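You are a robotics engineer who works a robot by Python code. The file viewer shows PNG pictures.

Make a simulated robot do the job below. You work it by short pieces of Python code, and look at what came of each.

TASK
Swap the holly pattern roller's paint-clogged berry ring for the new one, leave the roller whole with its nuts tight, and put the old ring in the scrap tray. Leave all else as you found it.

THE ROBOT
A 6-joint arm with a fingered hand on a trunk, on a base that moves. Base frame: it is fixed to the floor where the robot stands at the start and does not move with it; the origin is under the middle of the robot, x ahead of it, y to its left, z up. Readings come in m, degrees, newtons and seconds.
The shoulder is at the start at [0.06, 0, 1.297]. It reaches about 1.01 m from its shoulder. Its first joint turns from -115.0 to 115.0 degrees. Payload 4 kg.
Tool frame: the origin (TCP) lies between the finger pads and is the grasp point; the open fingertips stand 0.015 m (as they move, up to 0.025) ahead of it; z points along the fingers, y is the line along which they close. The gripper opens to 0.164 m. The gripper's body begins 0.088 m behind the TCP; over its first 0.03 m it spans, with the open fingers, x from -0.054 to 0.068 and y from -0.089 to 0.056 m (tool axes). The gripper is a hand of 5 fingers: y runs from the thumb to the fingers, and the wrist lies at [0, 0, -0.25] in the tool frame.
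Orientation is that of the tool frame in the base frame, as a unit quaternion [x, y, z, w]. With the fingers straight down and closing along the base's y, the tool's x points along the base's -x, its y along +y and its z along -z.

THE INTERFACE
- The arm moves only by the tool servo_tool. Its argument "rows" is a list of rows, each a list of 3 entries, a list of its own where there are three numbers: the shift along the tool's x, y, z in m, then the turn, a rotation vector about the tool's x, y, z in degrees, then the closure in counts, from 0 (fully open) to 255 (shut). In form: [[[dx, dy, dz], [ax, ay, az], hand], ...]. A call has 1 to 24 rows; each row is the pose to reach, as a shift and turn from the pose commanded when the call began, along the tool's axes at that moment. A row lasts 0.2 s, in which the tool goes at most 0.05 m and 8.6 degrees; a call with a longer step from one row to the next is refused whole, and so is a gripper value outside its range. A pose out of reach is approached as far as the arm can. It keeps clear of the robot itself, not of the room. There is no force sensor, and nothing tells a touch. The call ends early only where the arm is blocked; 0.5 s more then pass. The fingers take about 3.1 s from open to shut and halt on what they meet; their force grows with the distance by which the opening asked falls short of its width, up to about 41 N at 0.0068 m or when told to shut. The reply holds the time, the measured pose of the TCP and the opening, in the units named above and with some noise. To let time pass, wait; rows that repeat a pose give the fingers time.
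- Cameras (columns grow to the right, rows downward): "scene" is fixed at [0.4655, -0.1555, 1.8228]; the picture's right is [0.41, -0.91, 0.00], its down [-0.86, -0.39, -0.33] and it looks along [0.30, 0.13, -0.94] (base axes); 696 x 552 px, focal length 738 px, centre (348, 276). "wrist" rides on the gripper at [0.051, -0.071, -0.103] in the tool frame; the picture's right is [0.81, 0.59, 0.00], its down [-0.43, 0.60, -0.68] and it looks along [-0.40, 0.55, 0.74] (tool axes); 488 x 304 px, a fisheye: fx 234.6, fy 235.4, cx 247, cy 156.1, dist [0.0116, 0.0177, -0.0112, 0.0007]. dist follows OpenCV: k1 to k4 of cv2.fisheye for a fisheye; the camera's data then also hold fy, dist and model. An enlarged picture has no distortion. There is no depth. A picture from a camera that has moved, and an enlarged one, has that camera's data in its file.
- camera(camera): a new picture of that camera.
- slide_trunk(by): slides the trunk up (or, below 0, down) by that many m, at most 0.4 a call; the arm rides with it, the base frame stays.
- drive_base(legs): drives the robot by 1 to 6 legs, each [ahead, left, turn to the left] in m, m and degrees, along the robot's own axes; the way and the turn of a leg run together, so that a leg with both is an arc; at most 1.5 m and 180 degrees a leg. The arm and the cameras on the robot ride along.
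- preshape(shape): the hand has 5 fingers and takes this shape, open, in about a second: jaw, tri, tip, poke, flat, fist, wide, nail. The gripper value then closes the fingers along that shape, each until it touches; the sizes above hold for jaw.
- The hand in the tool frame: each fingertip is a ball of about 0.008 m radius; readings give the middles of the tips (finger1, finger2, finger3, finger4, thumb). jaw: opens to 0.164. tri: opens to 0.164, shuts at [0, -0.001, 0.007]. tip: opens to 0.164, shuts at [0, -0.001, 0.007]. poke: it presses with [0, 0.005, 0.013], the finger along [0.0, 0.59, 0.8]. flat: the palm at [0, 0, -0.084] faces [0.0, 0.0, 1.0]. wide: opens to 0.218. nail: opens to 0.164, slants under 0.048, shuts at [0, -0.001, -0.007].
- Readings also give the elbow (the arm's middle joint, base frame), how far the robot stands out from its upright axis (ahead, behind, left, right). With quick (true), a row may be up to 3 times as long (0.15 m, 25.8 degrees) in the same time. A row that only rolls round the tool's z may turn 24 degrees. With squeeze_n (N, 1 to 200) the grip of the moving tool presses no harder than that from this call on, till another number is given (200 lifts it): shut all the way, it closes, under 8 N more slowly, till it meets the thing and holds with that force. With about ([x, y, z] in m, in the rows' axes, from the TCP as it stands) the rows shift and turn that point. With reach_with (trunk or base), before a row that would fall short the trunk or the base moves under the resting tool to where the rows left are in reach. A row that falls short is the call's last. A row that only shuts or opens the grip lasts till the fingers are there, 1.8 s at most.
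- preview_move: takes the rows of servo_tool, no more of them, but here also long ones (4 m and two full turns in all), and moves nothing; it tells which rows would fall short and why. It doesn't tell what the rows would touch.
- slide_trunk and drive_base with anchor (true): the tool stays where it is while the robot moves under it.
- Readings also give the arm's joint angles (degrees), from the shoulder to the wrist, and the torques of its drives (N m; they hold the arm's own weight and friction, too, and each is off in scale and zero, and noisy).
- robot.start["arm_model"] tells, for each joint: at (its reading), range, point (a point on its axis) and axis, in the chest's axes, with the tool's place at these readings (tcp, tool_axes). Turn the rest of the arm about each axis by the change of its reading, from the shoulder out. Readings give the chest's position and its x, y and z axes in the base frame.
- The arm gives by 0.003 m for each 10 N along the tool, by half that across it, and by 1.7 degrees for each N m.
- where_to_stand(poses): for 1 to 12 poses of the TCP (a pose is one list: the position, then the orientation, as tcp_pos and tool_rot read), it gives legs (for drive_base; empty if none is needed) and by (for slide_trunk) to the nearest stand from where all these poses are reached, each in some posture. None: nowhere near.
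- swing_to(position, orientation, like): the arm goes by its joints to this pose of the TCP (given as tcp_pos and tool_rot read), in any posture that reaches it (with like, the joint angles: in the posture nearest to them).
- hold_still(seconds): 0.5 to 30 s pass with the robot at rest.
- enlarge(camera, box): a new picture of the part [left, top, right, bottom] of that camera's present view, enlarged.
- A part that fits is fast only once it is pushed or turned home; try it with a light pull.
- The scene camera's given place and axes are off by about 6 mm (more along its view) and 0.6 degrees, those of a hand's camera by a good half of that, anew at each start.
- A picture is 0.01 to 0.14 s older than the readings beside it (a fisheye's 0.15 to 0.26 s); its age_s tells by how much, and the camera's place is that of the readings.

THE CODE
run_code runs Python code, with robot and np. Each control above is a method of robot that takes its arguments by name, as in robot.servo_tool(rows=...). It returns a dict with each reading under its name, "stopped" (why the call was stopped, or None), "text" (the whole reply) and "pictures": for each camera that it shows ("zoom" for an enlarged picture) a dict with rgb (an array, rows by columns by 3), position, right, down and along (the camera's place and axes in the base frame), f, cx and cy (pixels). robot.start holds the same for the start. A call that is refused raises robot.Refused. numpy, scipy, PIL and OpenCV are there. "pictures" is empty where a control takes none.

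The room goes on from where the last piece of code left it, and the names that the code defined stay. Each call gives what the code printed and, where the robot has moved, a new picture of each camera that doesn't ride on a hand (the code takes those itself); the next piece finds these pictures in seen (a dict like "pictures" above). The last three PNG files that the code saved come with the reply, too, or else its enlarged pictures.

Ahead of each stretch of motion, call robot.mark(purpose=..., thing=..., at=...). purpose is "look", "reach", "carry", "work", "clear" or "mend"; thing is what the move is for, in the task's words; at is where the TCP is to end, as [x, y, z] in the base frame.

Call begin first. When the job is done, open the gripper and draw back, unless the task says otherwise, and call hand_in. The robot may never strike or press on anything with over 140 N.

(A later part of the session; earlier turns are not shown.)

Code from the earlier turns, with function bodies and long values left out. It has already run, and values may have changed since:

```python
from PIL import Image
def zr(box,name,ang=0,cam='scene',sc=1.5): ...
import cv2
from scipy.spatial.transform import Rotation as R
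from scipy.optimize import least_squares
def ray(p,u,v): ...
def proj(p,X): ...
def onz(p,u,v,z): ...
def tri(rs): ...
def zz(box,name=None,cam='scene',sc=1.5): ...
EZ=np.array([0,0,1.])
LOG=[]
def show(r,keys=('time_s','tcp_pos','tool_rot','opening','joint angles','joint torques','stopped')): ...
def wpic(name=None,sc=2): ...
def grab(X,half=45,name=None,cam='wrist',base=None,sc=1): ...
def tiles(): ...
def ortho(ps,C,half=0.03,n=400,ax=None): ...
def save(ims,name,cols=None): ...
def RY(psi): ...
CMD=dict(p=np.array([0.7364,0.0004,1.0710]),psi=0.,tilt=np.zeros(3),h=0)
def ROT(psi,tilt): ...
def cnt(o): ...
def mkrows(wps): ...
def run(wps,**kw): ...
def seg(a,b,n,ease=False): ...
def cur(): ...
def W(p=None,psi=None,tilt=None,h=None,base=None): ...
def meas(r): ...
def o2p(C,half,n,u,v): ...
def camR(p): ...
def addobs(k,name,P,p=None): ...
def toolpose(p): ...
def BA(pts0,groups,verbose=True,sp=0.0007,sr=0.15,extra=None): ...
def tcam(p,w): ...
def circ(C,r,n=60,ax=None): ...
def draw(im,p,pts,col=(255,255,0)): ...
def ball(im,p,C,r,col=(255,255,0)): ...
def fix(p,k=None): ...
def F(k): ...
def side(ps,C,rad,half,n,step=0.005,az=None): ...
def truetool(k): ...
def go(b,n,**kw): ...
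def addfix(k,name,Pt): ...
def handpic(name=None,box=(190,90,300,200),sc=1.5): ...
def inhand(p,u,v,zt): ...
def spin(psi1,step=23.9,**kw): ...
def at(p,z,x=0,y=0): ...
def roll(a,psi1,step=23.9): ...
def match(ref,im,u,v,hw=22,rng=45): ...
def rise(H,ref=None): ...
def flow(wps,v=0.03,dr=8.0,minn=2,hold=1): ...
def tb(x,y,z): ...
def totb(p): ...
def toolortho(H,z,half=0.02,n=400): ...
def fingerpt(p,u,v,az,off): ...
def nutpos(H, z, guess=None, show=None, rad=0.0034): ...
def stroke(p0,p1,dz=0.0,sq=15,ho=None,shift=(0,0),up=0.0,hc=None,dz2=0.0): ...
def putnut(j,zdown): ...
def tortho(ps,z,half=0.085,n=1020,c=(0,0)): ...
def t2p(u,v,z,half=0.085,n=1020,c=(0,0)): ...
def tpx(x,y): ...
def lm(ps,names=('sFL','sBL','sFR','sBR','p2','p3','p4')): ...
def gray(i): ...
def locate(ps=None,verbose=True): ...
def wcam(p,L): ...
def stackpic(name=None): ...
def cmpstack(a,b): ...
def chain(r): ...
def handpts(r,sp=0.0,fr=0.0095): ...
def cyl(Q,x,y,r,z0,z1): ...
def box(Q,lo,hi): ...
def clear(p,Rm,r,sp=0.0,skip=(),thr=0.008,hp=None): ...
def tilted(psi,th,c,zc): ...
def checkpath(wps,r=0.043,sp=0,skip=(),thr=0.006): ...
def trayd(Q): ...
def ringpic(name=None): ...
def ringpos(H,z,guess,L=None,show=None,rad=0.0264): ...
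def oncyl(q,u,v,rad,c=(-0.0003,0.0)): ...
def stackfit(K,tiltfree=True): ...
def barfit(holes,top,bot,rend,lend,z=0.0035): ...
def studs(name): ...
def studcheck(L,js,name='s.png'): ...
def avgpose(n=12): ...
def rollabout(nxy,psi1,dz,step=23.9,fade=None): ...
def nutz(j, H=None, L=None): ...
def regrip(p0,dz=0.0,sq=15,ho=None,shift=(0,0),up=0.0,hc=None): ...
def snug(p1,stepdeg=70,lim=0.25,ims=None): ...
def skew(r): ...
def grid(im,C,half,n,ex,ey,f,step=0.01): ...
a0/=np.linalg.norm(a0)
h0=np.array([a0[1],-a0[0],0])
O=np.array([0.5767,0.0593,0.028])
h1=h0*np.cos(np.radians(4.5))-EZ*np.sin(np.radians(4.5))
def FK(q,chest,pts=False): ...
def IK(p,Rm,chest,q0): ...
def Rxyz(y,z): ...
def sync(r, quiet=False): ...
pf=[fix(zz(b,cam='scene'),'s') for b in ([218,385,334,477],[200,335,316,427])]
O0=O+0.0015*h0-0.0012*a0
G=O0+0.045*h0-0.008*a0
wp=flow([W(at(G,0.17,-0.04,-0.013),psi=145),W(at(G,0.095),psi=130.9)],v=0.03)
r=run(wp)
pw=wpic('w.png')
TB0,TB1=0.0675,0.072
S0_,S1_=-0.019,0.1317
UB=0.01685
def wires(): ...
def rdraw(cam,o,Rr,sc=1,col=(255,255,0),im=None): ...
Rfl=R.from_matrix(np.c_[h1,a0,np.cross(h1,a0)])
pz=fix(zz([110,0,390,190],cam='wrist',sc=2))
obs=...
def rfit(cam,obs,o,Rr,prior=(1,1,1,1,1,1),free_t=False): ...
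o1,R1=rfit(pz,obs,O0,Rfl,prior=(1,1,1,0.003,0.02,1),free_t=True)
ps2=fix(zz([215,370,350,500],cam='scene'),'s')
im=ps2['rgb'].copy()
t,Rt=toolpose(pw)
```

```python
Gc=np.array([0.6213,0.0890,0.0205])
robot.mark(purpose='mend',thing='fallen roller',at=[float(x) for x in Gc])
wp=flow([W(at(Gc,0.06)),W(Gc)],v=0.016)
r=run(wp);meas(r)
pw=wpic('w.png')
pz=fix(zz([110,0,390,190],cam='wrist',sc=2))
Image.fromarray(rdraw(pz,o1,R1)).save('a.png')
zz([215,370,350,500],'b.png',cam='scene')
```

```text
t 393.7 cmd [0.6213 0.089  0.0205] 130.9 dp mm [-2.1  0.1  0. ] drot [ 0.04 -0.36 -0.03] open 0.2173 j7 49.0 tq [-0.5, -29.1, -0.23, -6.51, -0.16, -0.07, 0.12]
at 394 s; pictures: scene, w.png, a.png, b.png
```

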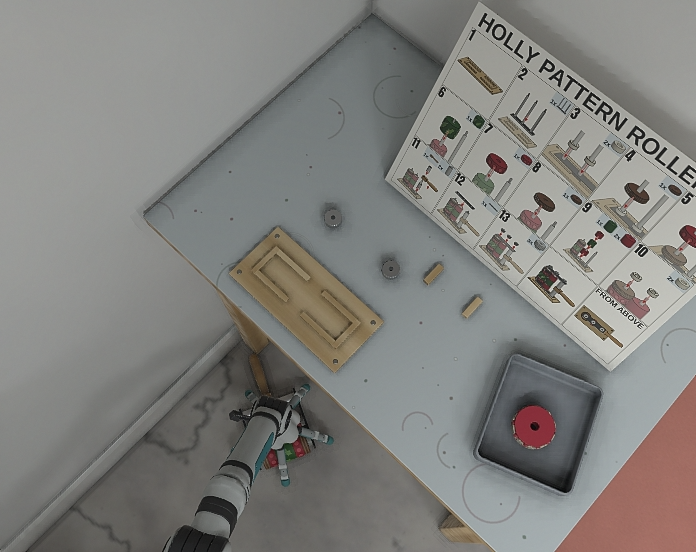

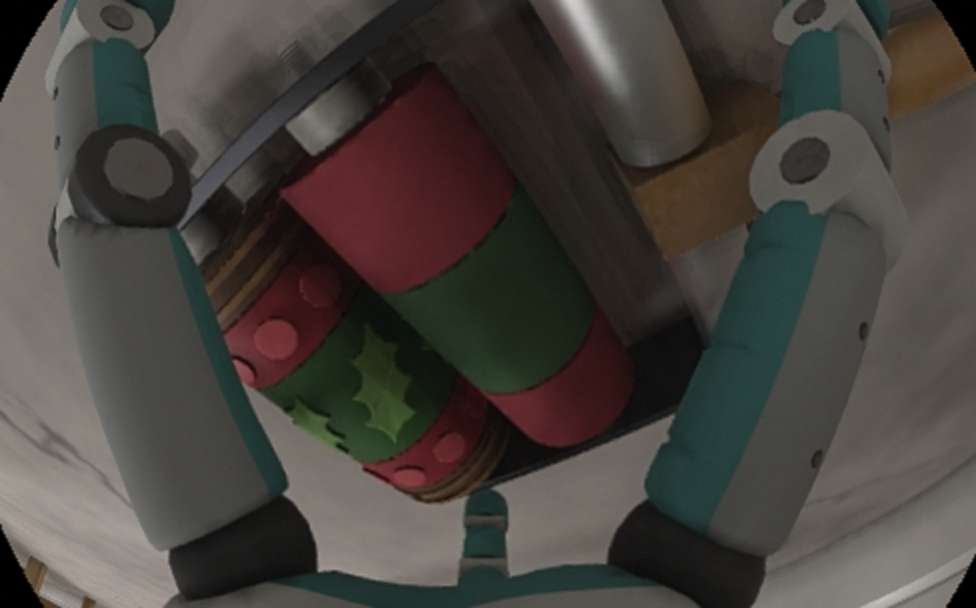

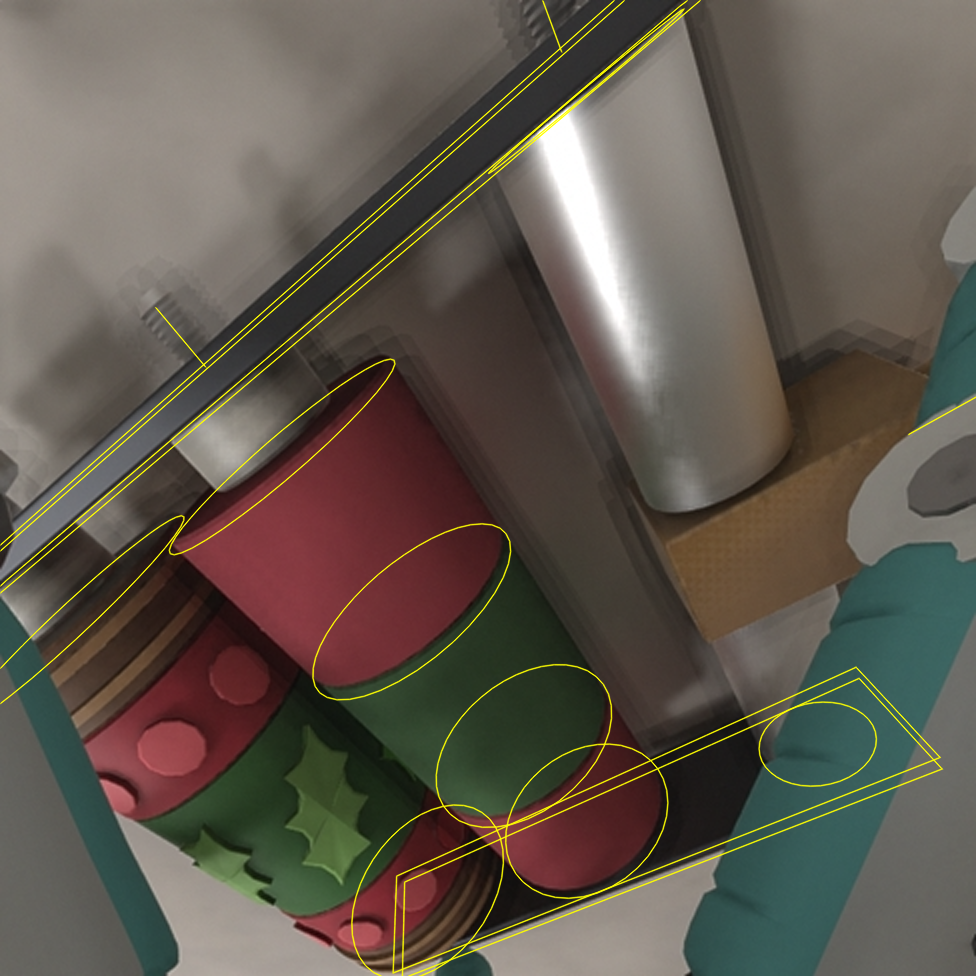

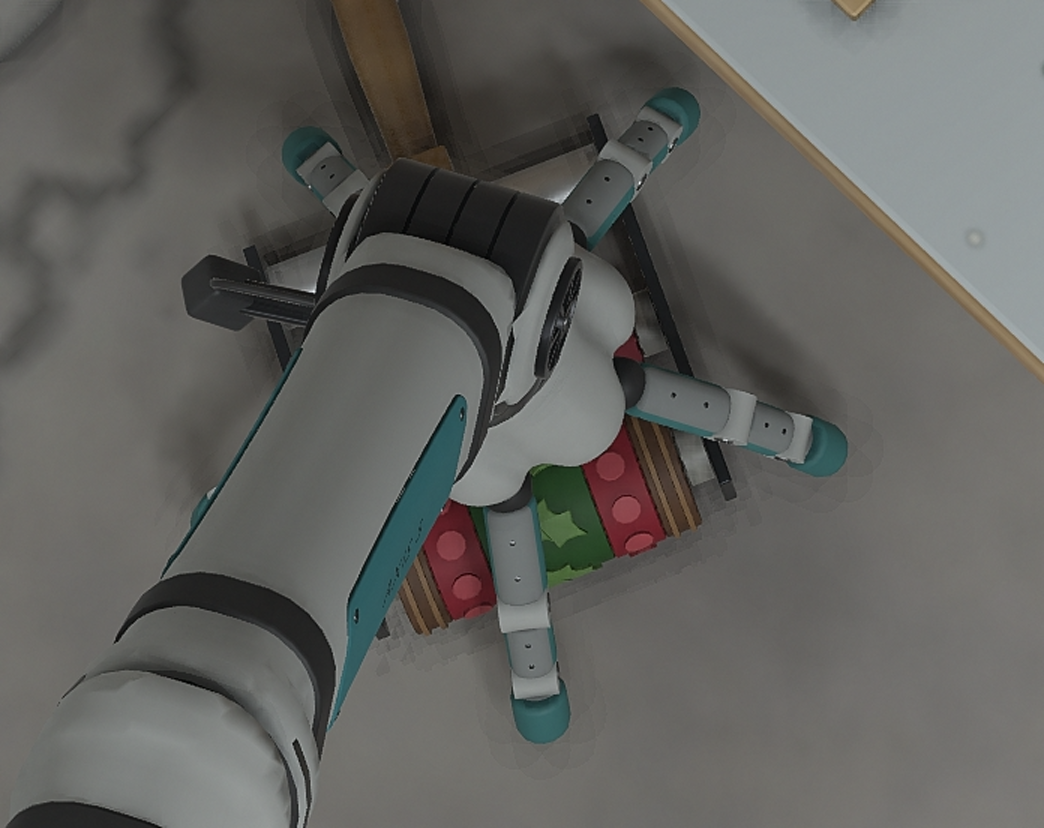

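```python
a=W(h=130)
r=run([W(h=45),a,a,a],squeeze_n=28);meas(r)
def tipsR(r,o,Rr):
    T=np.array(r['fingertips']);X=R.from_quat(r['tool_rot']).apply(T)+r['tcp_pos']
    print('r',np.hypot(T[:,0],T[:,1]).round(4),'z',T[:,2],'az',(np.degrees(np.arctan2(T[:,1],T[:,0]))).round(0))
    print((Rr.inv().apply(X-o)*1000).round(0))
tipsR(r,o1,R1)
pw=wpic('w.png');pz=fix(zz([110,0,390,190],cam='wrist',sc=2));PZ0=pz
zz([215,370,350,500],'b.png',cam='scene')
```

```text
t 396.2 cmd [0.6213 0.089  0.0205] 130.9 dp mm [-0.1 -1.1  1.6] drot [-0.46 -0.09  0.43] open 0.153 j7 49.6 tq [-2.61, -25.07, -0.13, -4.88, 0.3, 0.24, -0.02]
r [0.0859 0.0829 0.0789 0.0807 0.0889] z [0.0074 0.0068 0.0076 0.0074 0.005 ] az [ -17.   57.  124. -162.  -90.]
[[128.  22.  -1.]
 [ 96. -75.  -2.]
 [  7. -76. -10.]
 [-31.  12. -13.]
 [ 42.  81.  -6.]]
at 396 s; pictures: scene, w.png, b.png
```

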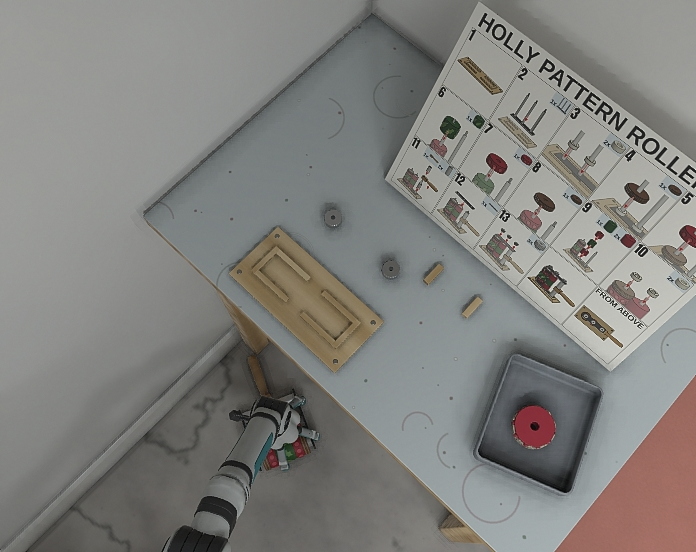

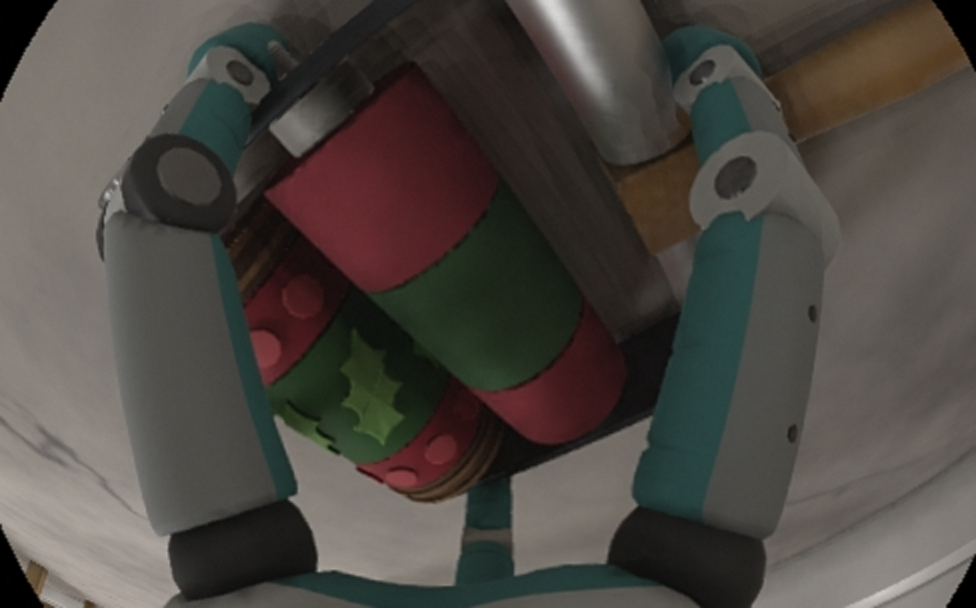

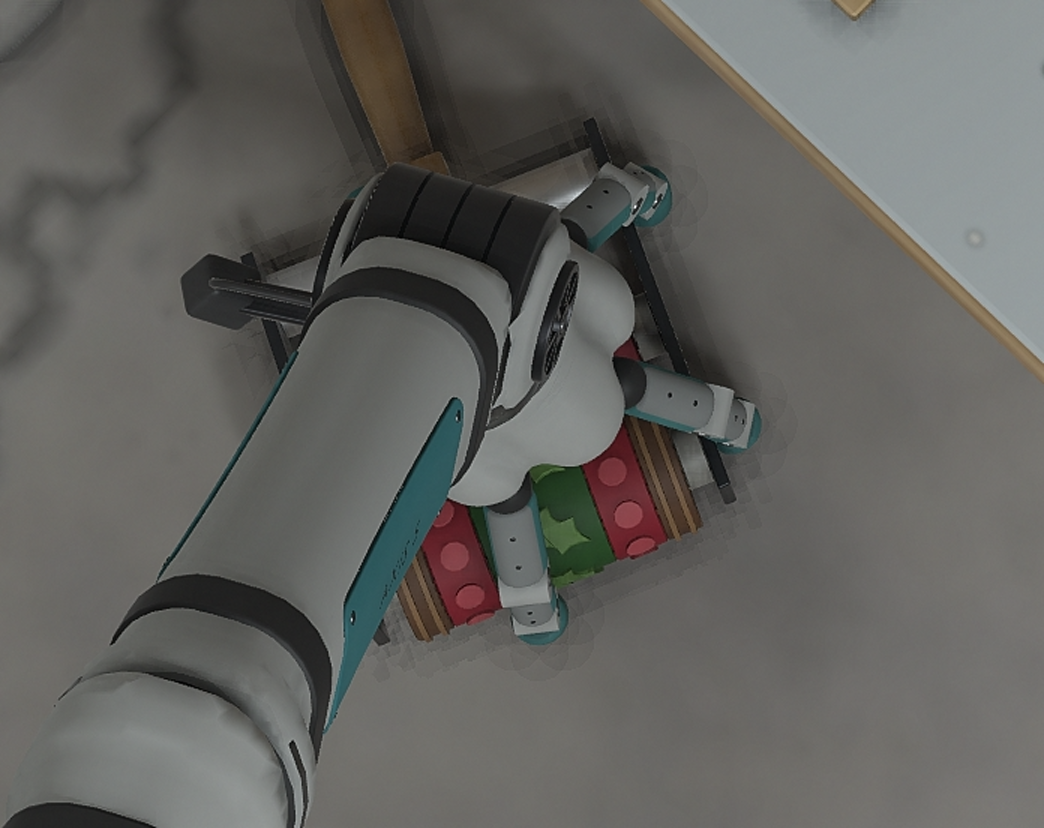

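```python
a=W(Gc+[0,0,0.03]-0.012*h0)
r=run(seg(cur(),a,5,True)+[a]);meas(r)
pw=wpic('w.png');pz=fix(zz([110,0,390,190],cam='wrist',sc=2))
for uv in ((320,690),(480,500),(620,480),(200,470),(620,860)): print(uv,match(PZ0['rgb'],pz['rgb'],*uv,hw=40,rng=40)[0]-uv)
T=np.array(r['fingertips']);print(np.hypot(T[:,0],T[:,1]).round(4),T[:,2])
```

```text
t 397.9 cmd [0.6128 0.0805 0.0505] 130.9 dp mm [-2.4  0.  -2.8] drot [-0.02 -0.51  0.17] open 0.1372 j7 48.6 tq [-0.51, -34.86, -0.06, -8.94, 0.02, -0.04, 0.01]
(320, 690) [40.     16.4597]
(480, 500) [36.6901 11.3371]
(620, 480) [28.5074 40.    ]
(200, 470) [23.0708 29.9944]
(620, 860) [  7.0927 -32.0917]
[0.0805 0.0702 0.0677 0.0689 0.0901] [0.0057 0.0071 0.007  0.0079 0.0019]
at 398 s; pictures: scene, w.png
```

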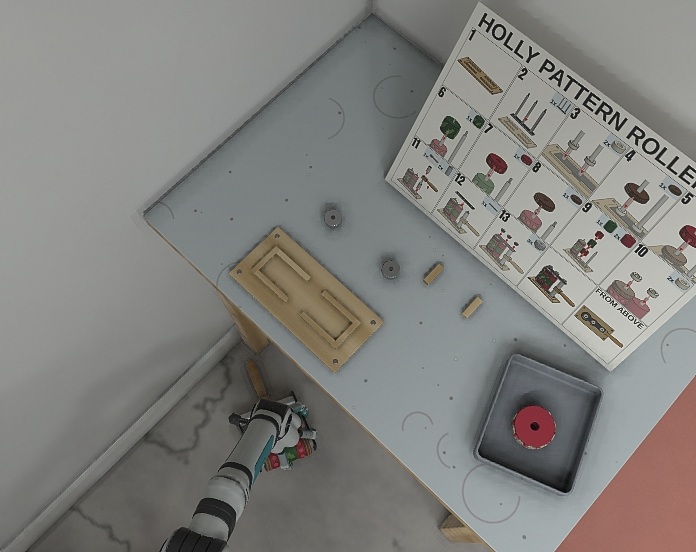

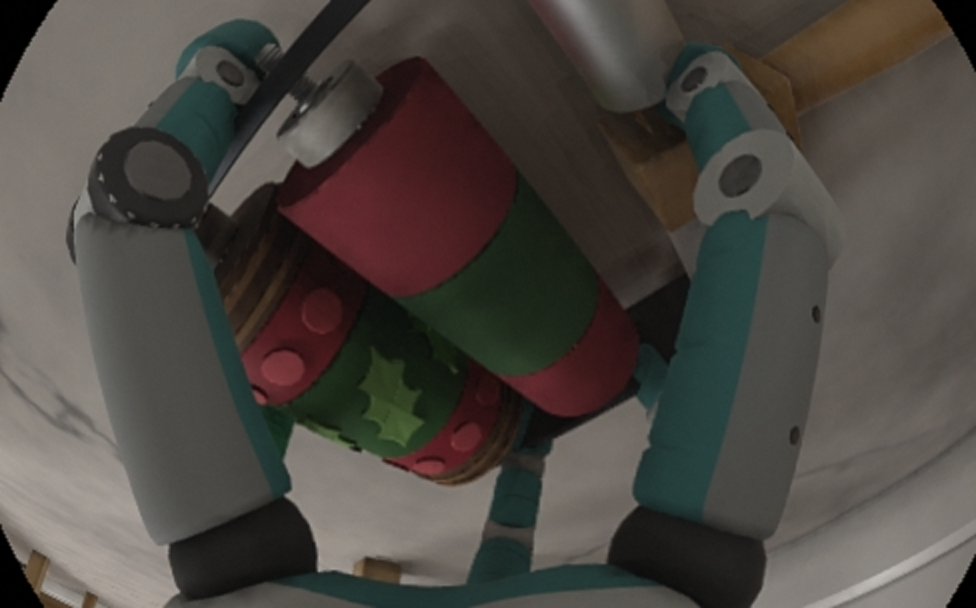

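```python
wpic('w.png');zz([110,0,390,190],'a.png',cam='wrist',sc=2);zz([215,370,350,500],'b.png',cam='scene')
```

```text
at 402 s; pictures: w.png, a.png, b.png
```

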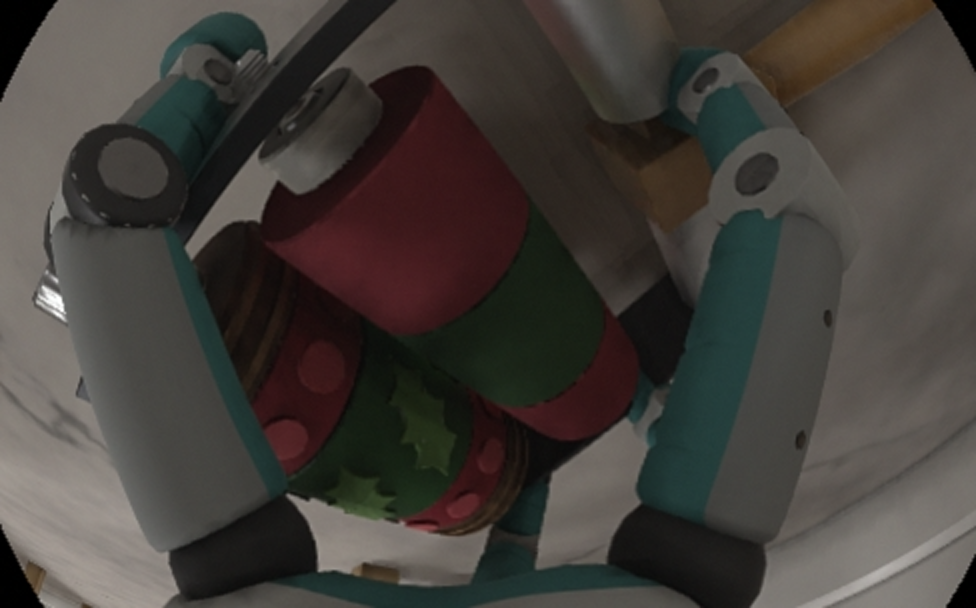

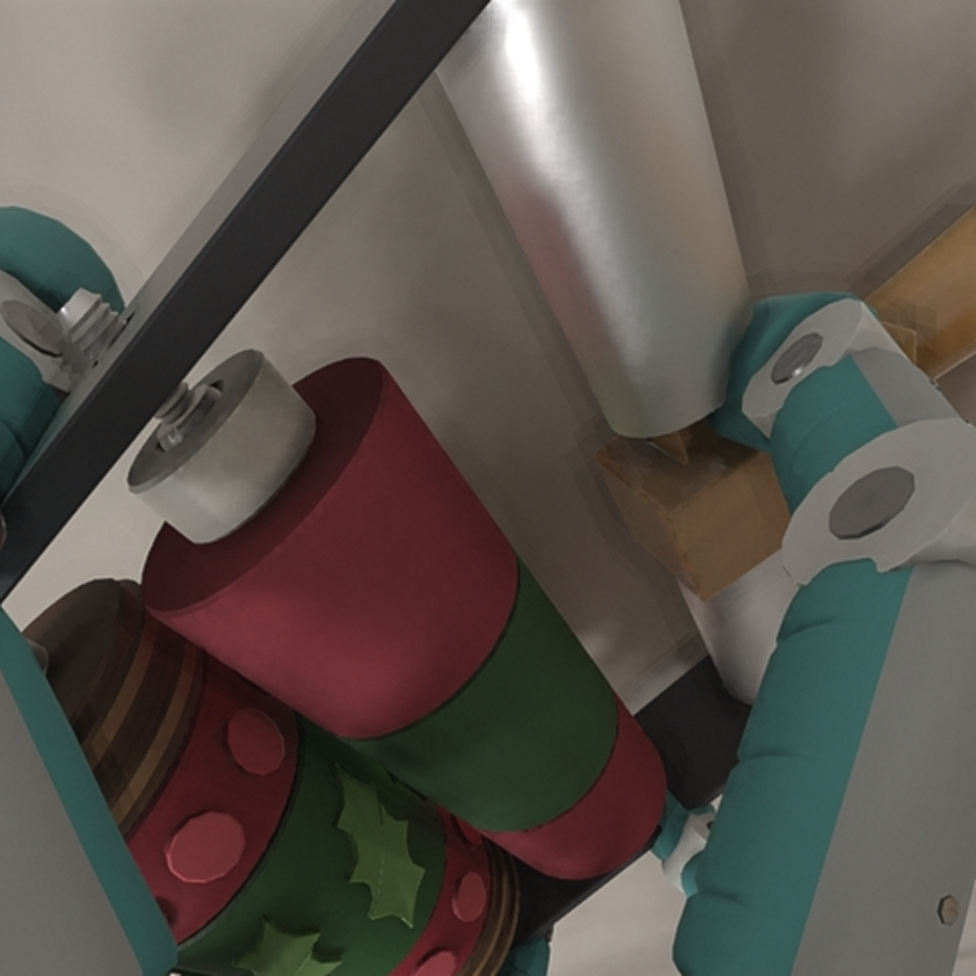

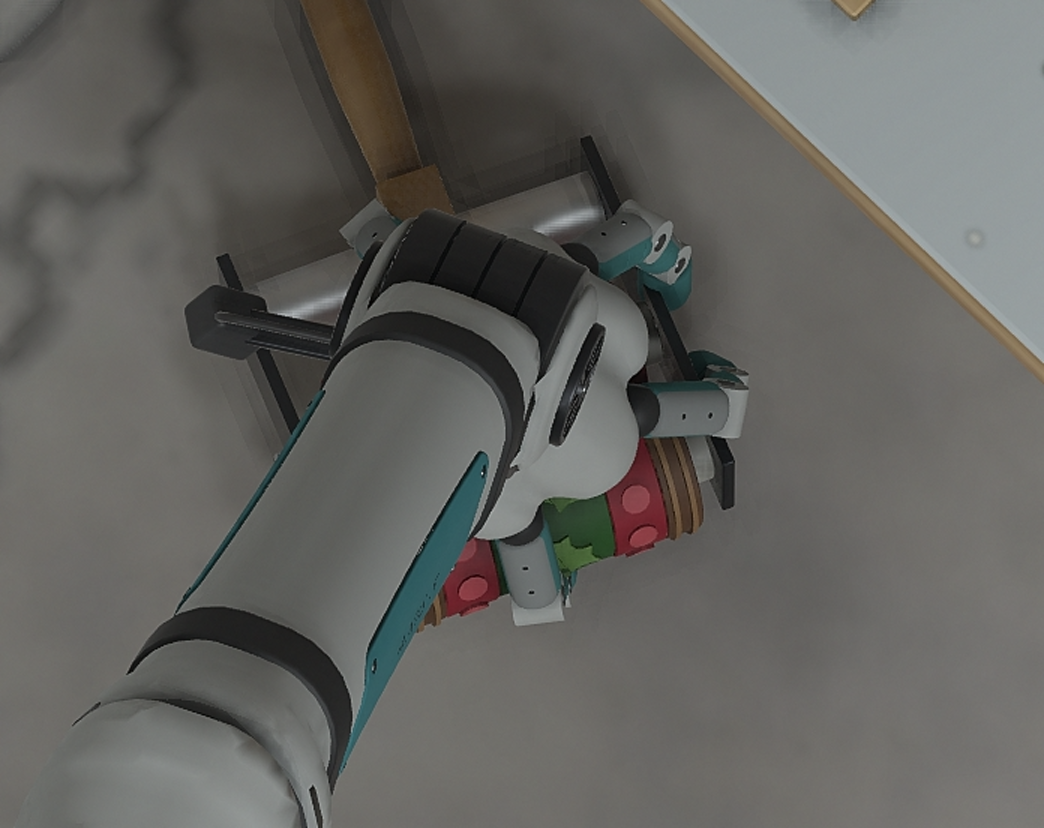

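```python
pw=wpic('w.png');zz([215,370,350,500],'b.png',cam='scene')
print(robot.camera(camera='wrist').keys())
```

```text
dict_keys(['stopped', 'text', 'taken', 'pictures'])
at 405 s; pictures: w.png, b.png
```

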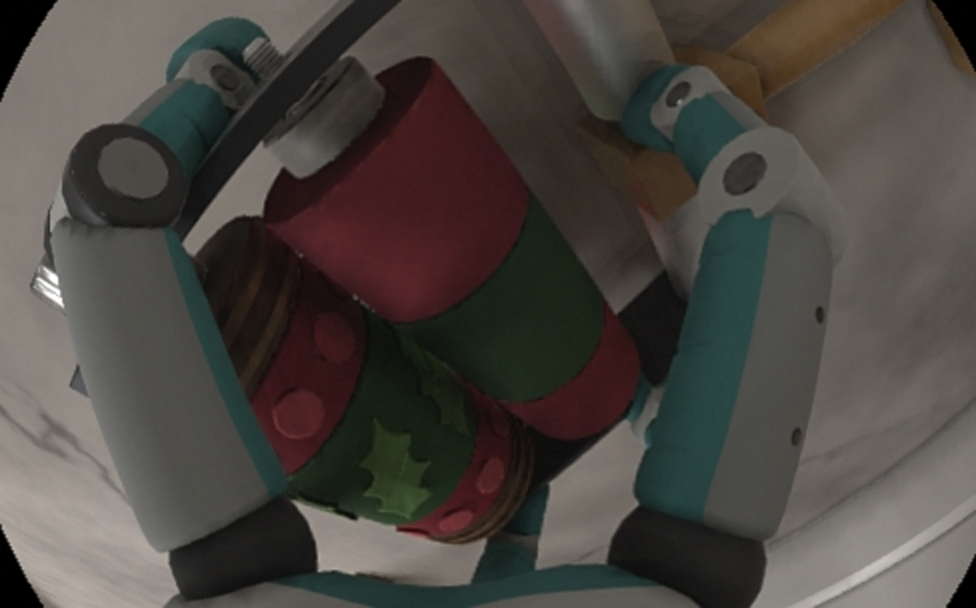

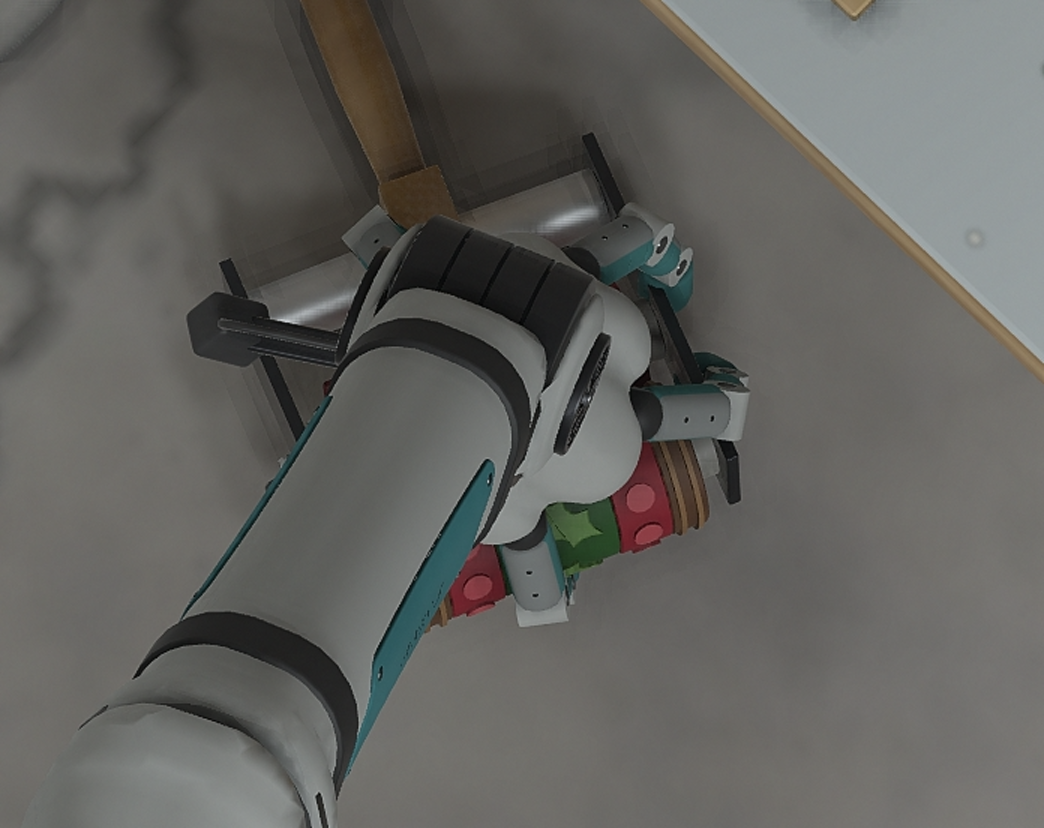

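```python
robot.mark(purpose='mend',thing='fallen roller',at=[0.6128,0.0805,0.026])
a=W(at(CMD['p'],0.027))
r=run(seg(cur(),a,4,True),squeeze_n=12);meas(r);print(r['fingertips']);pa=wpic()
r=run([W(h=90),W(h=50),W(h=0),W(h=0)]);meas(r);print(r['fingertips'])
pw=wpic();save([cv2.resize(p['rgb'],None,fx=2,fy=2) for p in (pa,pw)],'w.png',1);zz([215,370,350,500],'b.png',cam='scene')
```

```text
t 406.3 cmd [0.6128 0.0805 0.027 ] 130.9 dp mm [ 0.6 -2.   7.8] drot [-1.52  4.98 -0.85] open 0.1204 j7 42.4 tq [-0.21, -18.29, -0.14, -3.54, -0.42, 1.04, 0.57]
[[0.0715, -0.0202, 0.002], [0.0223, 0.0662, 0.0035], [-0.0213, 0.0651, 0.0025], [-0.0525, -0.0139, 0.0049], [0.0002, -0.0908, -0.0002]]
t 409.5 cmd [0.6128 0.0805 0.027 ] 130.9 dp mm [-2.7  0.5  1. ] drot [ 0.1  -0.21 -0.08] open 0.2184 j7 48.1 tq [-0.27, -28.19, -0.16, -6.55, -0.09, -0.01, 0.06]
[[0.112, -0.0371, -0.0122], [0.0696, 0.0962, -0.0112], [-0.07, 0.0951, -0.0107], [-0.1136, -0.0364, -0.011], [-0.0002, -0.1171, -0.0134]]
at 410 s; pictures: scene, w.png, b.png
```

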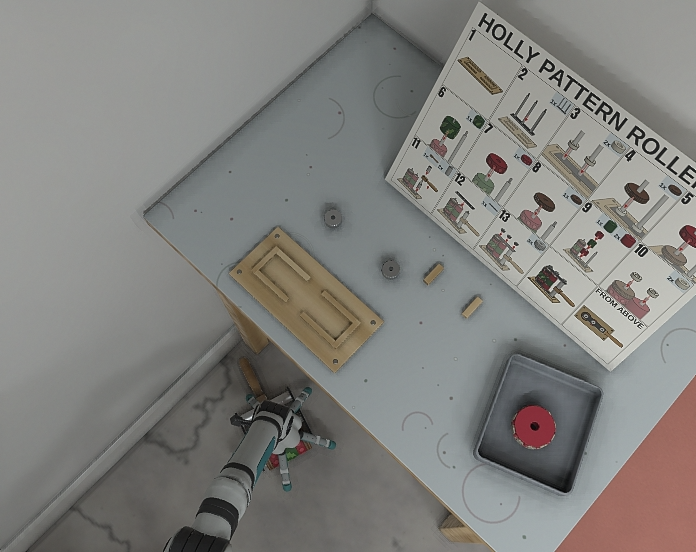

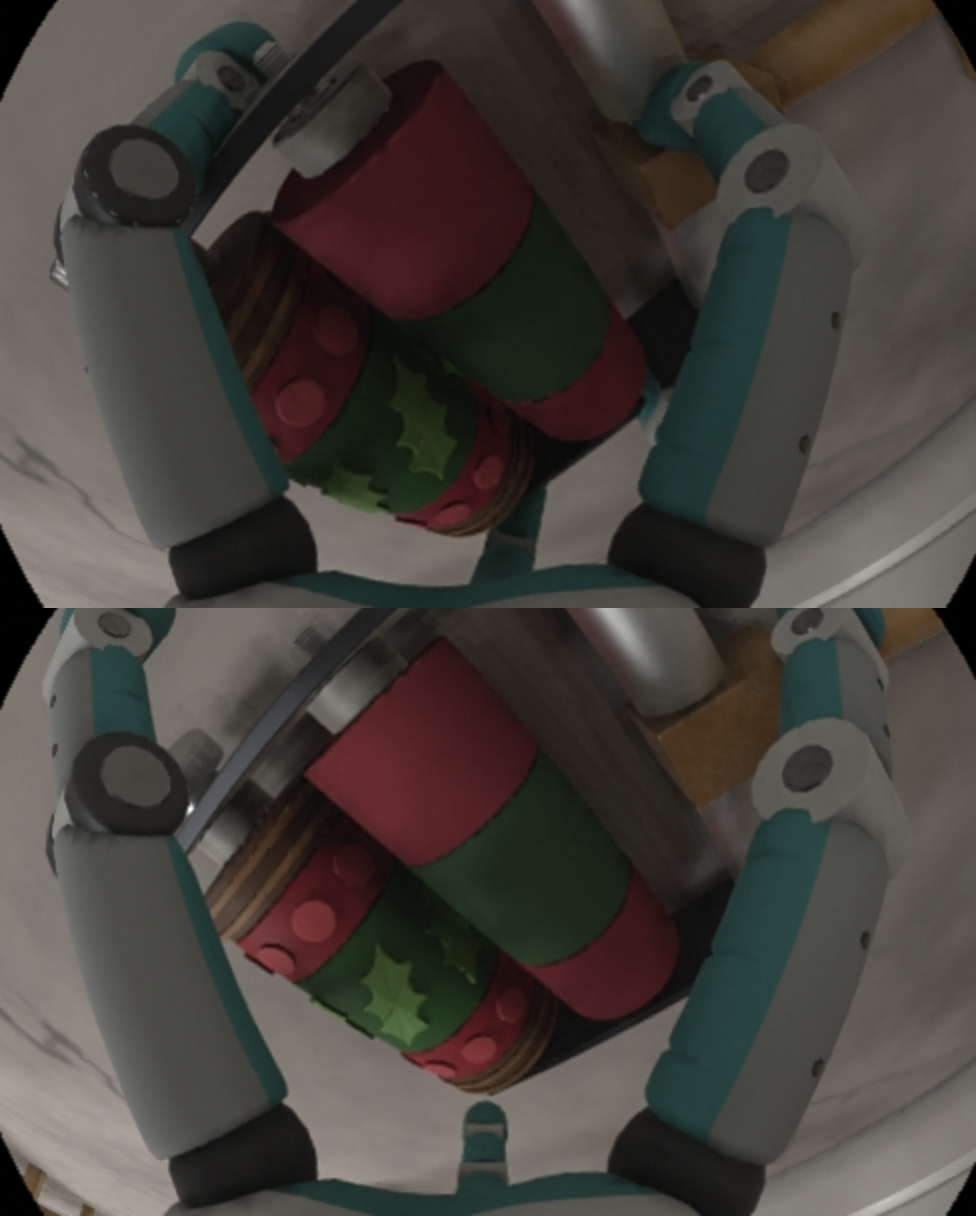

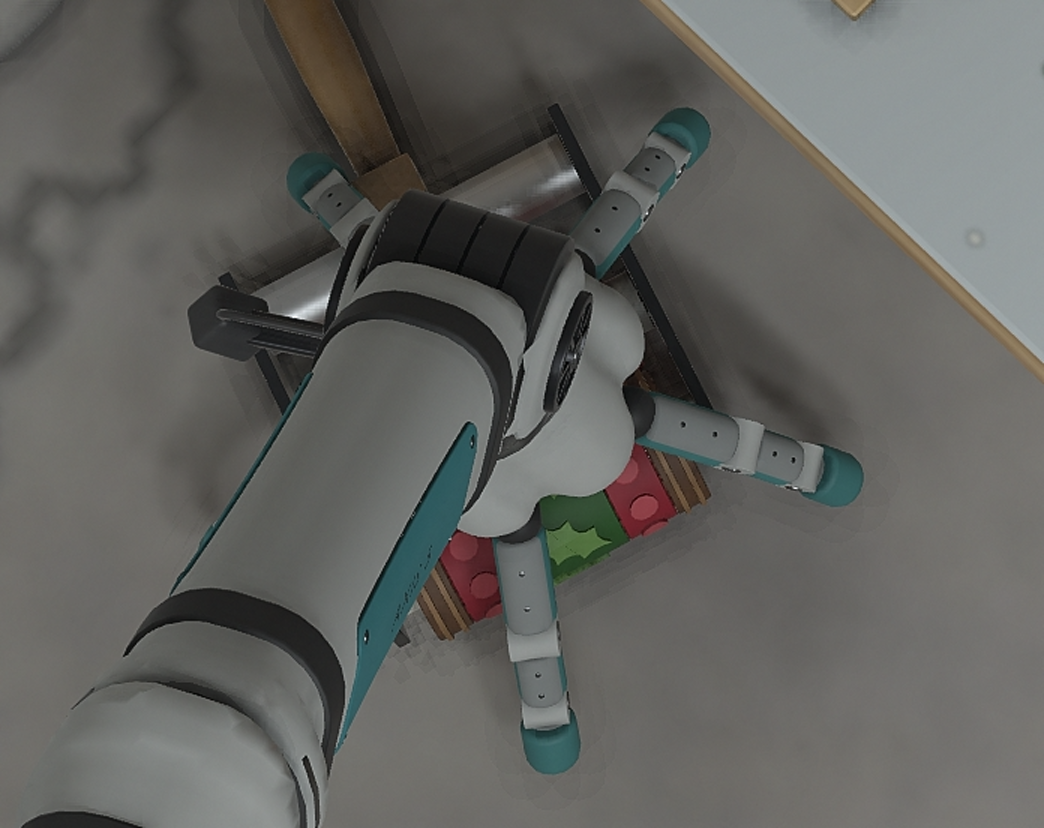

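```python
for r in LOG[-5:]: print(r['time_s'],r['fingertips'],r['joint torques'])
pz=fix(zz([110,0,390,190],'a.png',cam='wrist',sc=2))
ps2=fix(zz([215,370,350,500],cam='scene'),'s')
for r in LOG:
    if r['shape']=='tri' and 'cmd' in r: print(r['time_s'],r['cmd']['h'],r['opening'],np.array(r['fingertips'])[[1,2,4]].round(4).tolist())
```

```text
393.7 [[0.1122, -0.0363, -0.0109], [0.0693, 0.0937, -0.0105], [-0.0677, 0.0945, -0.0103], [-0.1132, -0.0377, -0.0113], [-0.0005, -0.1165, -0.0119]] [-0.5, -29.1, -0.23, -6.51, -0.16, -0.07, 0.12]
396.2 [[0.0821, -0.0251, 0.0074], [0.0451, 0.0696, 0.0068], [-0.0439, 0.0655, 0.0076], [-0.0769, -0.0244, 0.0074], [-0.0002, -0.0889, 0.005]] [-2.61, -25.07, -0.13, -4.88, 0.3, 0.24, -0.02]
397.9 [[0.0774, -0.0222, 0.0057], [0.0261, 0.0652, 0.0071], [-0.0214, 0.0642, 0.007], [-0.0672, -0.015, 0.0079], [-0.0002, -0.0901, 0.0019]] [-0.51, -34.86, -0.06, -8.94, 0.02, -0.04, 0.01]
406.3 [[0.0715, -0.0202, 0.002], [0.0223, 0.0662, 0.0035], [-0.0213, 0.0651, 0.0025], [-0.0525, -0.0139, 0.0049], [0.0002, -0.0908, -0.0002]] [-0.21, -18.29, -0.14, -3.54, -0.42, 1.04, 0.57]
409.5 [[0.112, -0.0371, -0.0122], [0.0696, 0.0962, -0.0112], [-0.07, 0.0951, -0.0107], [-0.1136, -0.0364, -0.011], [-0.0002, -0.1171, -0.0134]] [-0.27, -28.19, -0.16, -6.55, -0.09, -0.01, 0.06]
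207.3 168.0 0.0563 [[0.0213, 0.0291, 0.0057], [-0.0202, 0.0279, 0.0054], [0.0001, -0.0362, 0.0073]]
208.8 208 0.0379 [[0.0131, 0.0203, 0.0062], [-0.0143, 0.0202, 0.0052], [0.0, -0.0244, 0.0068]]
210.5 208.0 0.0377 [[0.0141, 0.0202, 0.0067], [-0.0143, 0.0202, 0.0052], [0.0, -0.0244, 0.0068]]
214.2 208.0 0.037 [[0.0151, 0.019, 0.0064], [-0.0145, 0.0193, 0.006], [0.0001, -0.0263, 0.0053]]
215.7 208.0 0.0371 [[0.0151, 0.019, 0.0064], [-0.0133, 0.0189, 0.0044], [0.0001, -0.0263, 0.0053]]
217.4 171 0.0543 [[0.0211, 0.0282, 0.0066], [-0.0187, 0.0282, 0.0075], [0.0001, -0.0353, 0.0073]]
221.1 143.0 0.0711 [[0.0252, 0.0351, 0.0061], [-0.0261, 0.0351, 0.0072], [0.0, -0.0432, 0.0062]]
222.9 143.0 0.0711 [[0.0252, 0.0351, 0.0061], [-0.0261, 0.0351, 0.0072], [0.0, -0.0432, 0.0062]]
224.4 185 0.0544 [[0.0201, 0.0266, 0.0048], [-0.0191, 0.0271, 0.0062], [0.0007, -0.0323, 0.0044]]
226.5 185.0 0.0511 [[0.0188, 0.0244, 0.0051], [-0.017, 0.0239, 0.0047], [-0.0001, -0.0292, 0.0047]]
229.1 185.0 0.0492 [[0.0165, 0.0236, 0.0047], [-0.017, 0.0239, 0.0047], [-0.0001, -0.0292, 0.0047]]
232.4 185.0 0.0483 [[0.0182, 0.0231, 0.0051], [-0.0163, 0.0227, 0.0058], [-0.0001, -0.0292, 0.0047]]
233.6 185.0 0.0483 [[0.0182, 0.0231, 0.0051], [-0.0163, 0.0227, 0.0058], [-0.0001, -0.0292, 0.0047]]
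235.3 143 0.0711 [[0.0258, 0.0348, 0.0055], [-0.0263, 0.0348, 0.0073], [0.0006, -0.0435, 0.0063]]
238.8 143.0 0.0711 [[0.0258, 0.0348, 0.0055], [-0.0263, 0.0348, 0.0073], [0.0006, -0.0435, 0.0063]]
240.8 143.0 0.0711 [[0.0258, 0.0348, 0.0055], [-0.0263, 0.0348, 0.0073], [0.0006, -0.0435, 0.0063]]
242.0 153.0 0.0652 [[0.0242, 0.0331, 0.0077], [-0.0239, 0.0321, 0.0073], [0.0, -0.0406, 0.006]]
243.3 188 0.0479 [[0.0179, 0.027, 0.0068], [-0.011, 0.0151, 0.0002], [-0.0001, -0.0296, 0.005]]
245.3 188.0 0.0457 [[0.0179, 0.027, 0.0068], [-0.0085, 0.0144, 0.0006], [-0.0001, -0.0296, 0.005]]
248.8 188.0 0.0424 [[0.0191, 0.0271, 0.0057], [-0.0112, 0.0152, 0.0027], [-0.0007, -0.0289, 0.0058]]
251.7 188.0 0.0446 [[0.0189, 0.0255, 0.0076], [-0.0162, 0.0223, 0.0063], [0.001, -0.03, 0.0064]]
255.9 188.0 0.0422 [[0.0184, 0.0261, 0.0066], [-0.0152, 0.022, 0.006], [-0.0004, -0.0296, 0.0073]]
257.4 188.0 0.0444 [[0.0195, 0.0263, 0.0069], [-0.016, 0.0219, 0.0056], [-0.0004, -0.0296, 0.0073]]
259.0 149 0.0685 [[0.0251, 0.0333, 0.0071], [-0.0242, 0.0328, 0.006], [0.0008, -0.0418, 0.0052]]
264.8 143.0 0.0721 [[0.0268, 0.0356, 0.0069], [-0.0259, 0.0362, 0.007], [0.0005, -0.0443, 0.0056]]
267.5 187 0.0524 [[0.0191, 0.027, 0.0058], [-0.0184, 0.0259, 0.0059], [0.0004, -0.0329, 0.0053]]
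272.3 187.0 0.0518 [[0.0191, 0.027, 0.0058], [-0.0184, 0.0259, 0.0059], [0.0004, -0.0329, 0.0053]]
274.6 187.0 0.0517 [[0.0191, 0.027, 0.0058], [-0.0184, 0.0259, 0.0059], [0.0004, -0.0329, 0.0053]]
276.9 187.0 0.0515 [[0.0191, 0.027, 0.0058], [-0.0184, 0.0259, 0.0059], [0.0004, -0.0329, 0.0053]]
278.5 143 0.0719 [[0.0264, 0.0359, 0.0047], [-0.0262, 0.0348, 0.0073], [0.0001, -0.0439, 0.0064]]
282.1 143.0 0.072 [[0.0264, 0.0359, 0.0047], [-0.0262, 0.0348, 0.0073], [0.0001, -0.0439, 0.0064]]
284.4 185 0.0522 [[0.0185, 0.0274, 0.006], [-0.0193, 0.0267, 0.0052], [0.0006, -0.0318, 0.0061]]
288.2 185.0 0.0523 [[0.0197, 0.0261, 0.0058], [-0.0193, 0.0267, 0.0052], [0.0006, -0.0318, 0.0061]]
290.5 185.0 0.0511 [[0.0181, 0.0258, 0.0066], [-0.0188, 0.0248, 0.0046], [0.0, -0.0309, 0.0048]]
293.4 185.0 0.049 [[0.0169, 0.0235, 0.0066], [-0.0179, 0.0238, 0.0051], [0.0002, -0.0296, 0.0047]]
296.0 185.0 0.0477 [[0.0155, 0.0241, 0.0043], [-0.0158, 0.0242, 0.006], [0.0003, -0.0286, 0.0053]]
297.7 143 0.0712 [[0.0252, 0.0361, 0.0055], [-0.0261, 0.0359, 0.0073], [-0.0003, -0.0441, 0.0067]]
302.6 168.0 0.056 [[0.0218, 0.0284, 0.0067], [-0.0213, 0.0294, 0.0072], [-0.0004, -0.0363, 0.007]]
304.9 210 0.0366 [[0.0132, 0.0199, 0.0066], [-0.013, 0.02, 0.0047], [0.0004, -0.0246, 0.0053]]
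309.2 210.0 0.0352 [[0.0143, 0.0193, 0.0052], [-0.0138, 0.0188, 0.0057], [0.0004, -0.0246, 0.0053]]
310.4 210.0 0.0345 [[0.0153, 0.0193, 0.0062], [-0.0138, 0.0188, 0.0057], [0.0004, -0.0246, 0.0053]]
312.2 210.0 0.0342 [[0.0146, 0.0173, 0.0062], [-0.0139, 0.0179, 0.0061], [0.0006, -0.0237, 0.0062]]
313.6 210.0 0.0342 [[0.0149, 0.0167, 0.0049], [-0.012, 0.0174, 0.0047], [-0.0003, -0.0223, 0.0052]]
315.3 165 0.0569 [[0.0216, 0.0286, 0.0067], [-0.022, 0.0294, 0.0074], [0.0006, -0.0371, 0.0071]]
316.6 115.0 0.0852 [[0.0299, 0.0414, 0.0071], [-0.0302, 0.0417, 0.0066], [0.0, -0.0506, 0.0073]]
at 410 s; pictures: a.png
```

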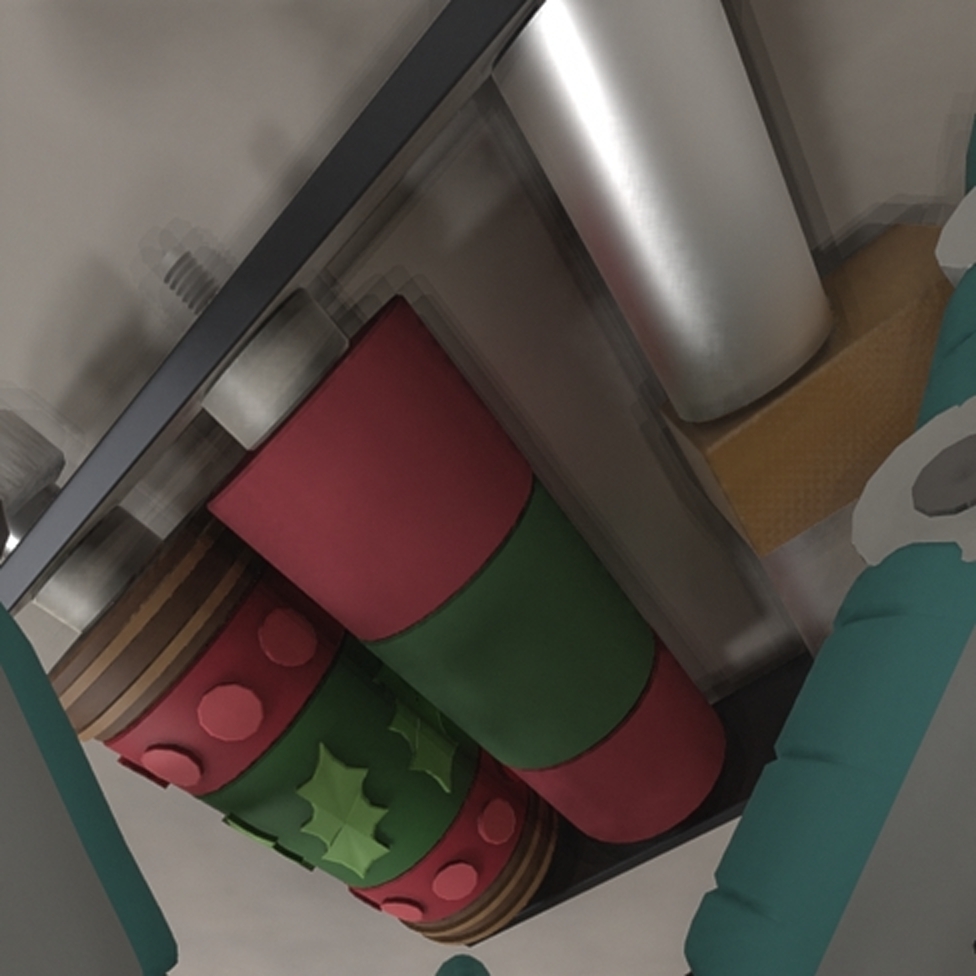

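```python
A=onz(ps2,553,105,0.035);B=onz(ps2,224,275,0.035);Cc=onz(ps2,404,643,0.028)
hh=(B-Cc)*[1,1,0];hh/=np.linalg.norm(hh);aa=(B-A);aa/=np.linalg.norm(aa)
print(A,B,Cc,np.degrees(np.arctan2(hh[1],hh[0])),np.degrees(np.arctan2(aa[1],aa[0]))-90)
ang=0.5*(np.arctan2(hh[1],hh[0])+np.arctan2(aa[1],aa[0])-np.pi/2)
h0=np.array([np.cos(ang),np.sin(ang),0]);a0=np.cross(EZ,h0)
O0=(A+B)/2-h0*0.1325;O0[2]=0.028;h1=h0*np.cos(np.radians(4.5))-EZ*np.sin(np.radians(4.5));Rfl=R.from_matrix(np.c_[h1,a0,np.cross(h1,a0)])
OFF=np.array([0.0053,0.0032,0]) # commanded minus scene coordinates here
G=O0+0.031*h0+0.005*a0+OFF;psiG=90-np.degrees(ang);print(O0,G,psiG)
robot.mark(purpose='mend',thing='fallen roller',at=[float(G[0]),float(G[1]),0.021])
r=run(flow([W(at(CMD['p'],0.085))],v=0.025,hold=0));meas(r)
r=robot.preshape(shape='tri');sync(r)
HT=cnt(0.125)
wp=flow([W(at(G,0.075),psi=psiG,h=HT)],v=0.02,dr=16)
r=run(wp,quick=True);meas(r);print(r['fingertips'])
pw=wpic('w.png');ps2=fix(zz([215,370,350,500],cam='scene'),'s');Image.fromarray(rdraw(ps2,O0,Rfl)).save('b.png')
pz=fix(zz([110,0,390,190],'a.png',cam='wrist',sc=2))
```

```text
[0.7183 0.1197 0.035 ] [0.6087 0.2049 0.035 ] [0.516  0.0834 0.028 ] 52.65635902283271 52.13792817392505
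[0.5827 0.0574 0.028 ] [0.6029 0.0882 0.028 ] 37.60285640162112
t 410.8 cmd [0.6128 0.0805 0.085 ] 130.9 dp mm [-3.1 -0.9 -0.4] drot [ 0.15 -0.06 -0.08] open 0.2184 j7 48.0 tq [-0.29, -27.89, -0.1, -6.89, -0.15, 0.04, 0.09]
None t 411.7 tcp [0.6099, 0.0797, 0.0846] drot [ 0.1  -0.21 -0.08] base [-0.0835, -0.0013, -0.3] chest [-0.079, 0.0011, 0.5392] [-7.3, 70.7, 0.0, 69.1, -0.1, 40.4, 48.1]
t 413.7 cmd [0.6029 0.0882 0.075 ] 37.6 dp mm [-1.6 -0.9 -0.2] drot [ 0.25  0.03 -0.04] open 0.1254 j7 -44.3 tq [-0.01, -27.52, -0.19, -6.58, -0.18, -0.07, 0.12]
[[0.1128, -0.0372, -0.0103], [0.0409, 0.0565, 0.0063], [-0.041, 0.0563, 0.0069], [-0.1118, -0.0357, -0.0108], [-0.0006, -0.0727, 0.0069]]
at 414 s; pictures: scene, w.png, b.png, a.png
```

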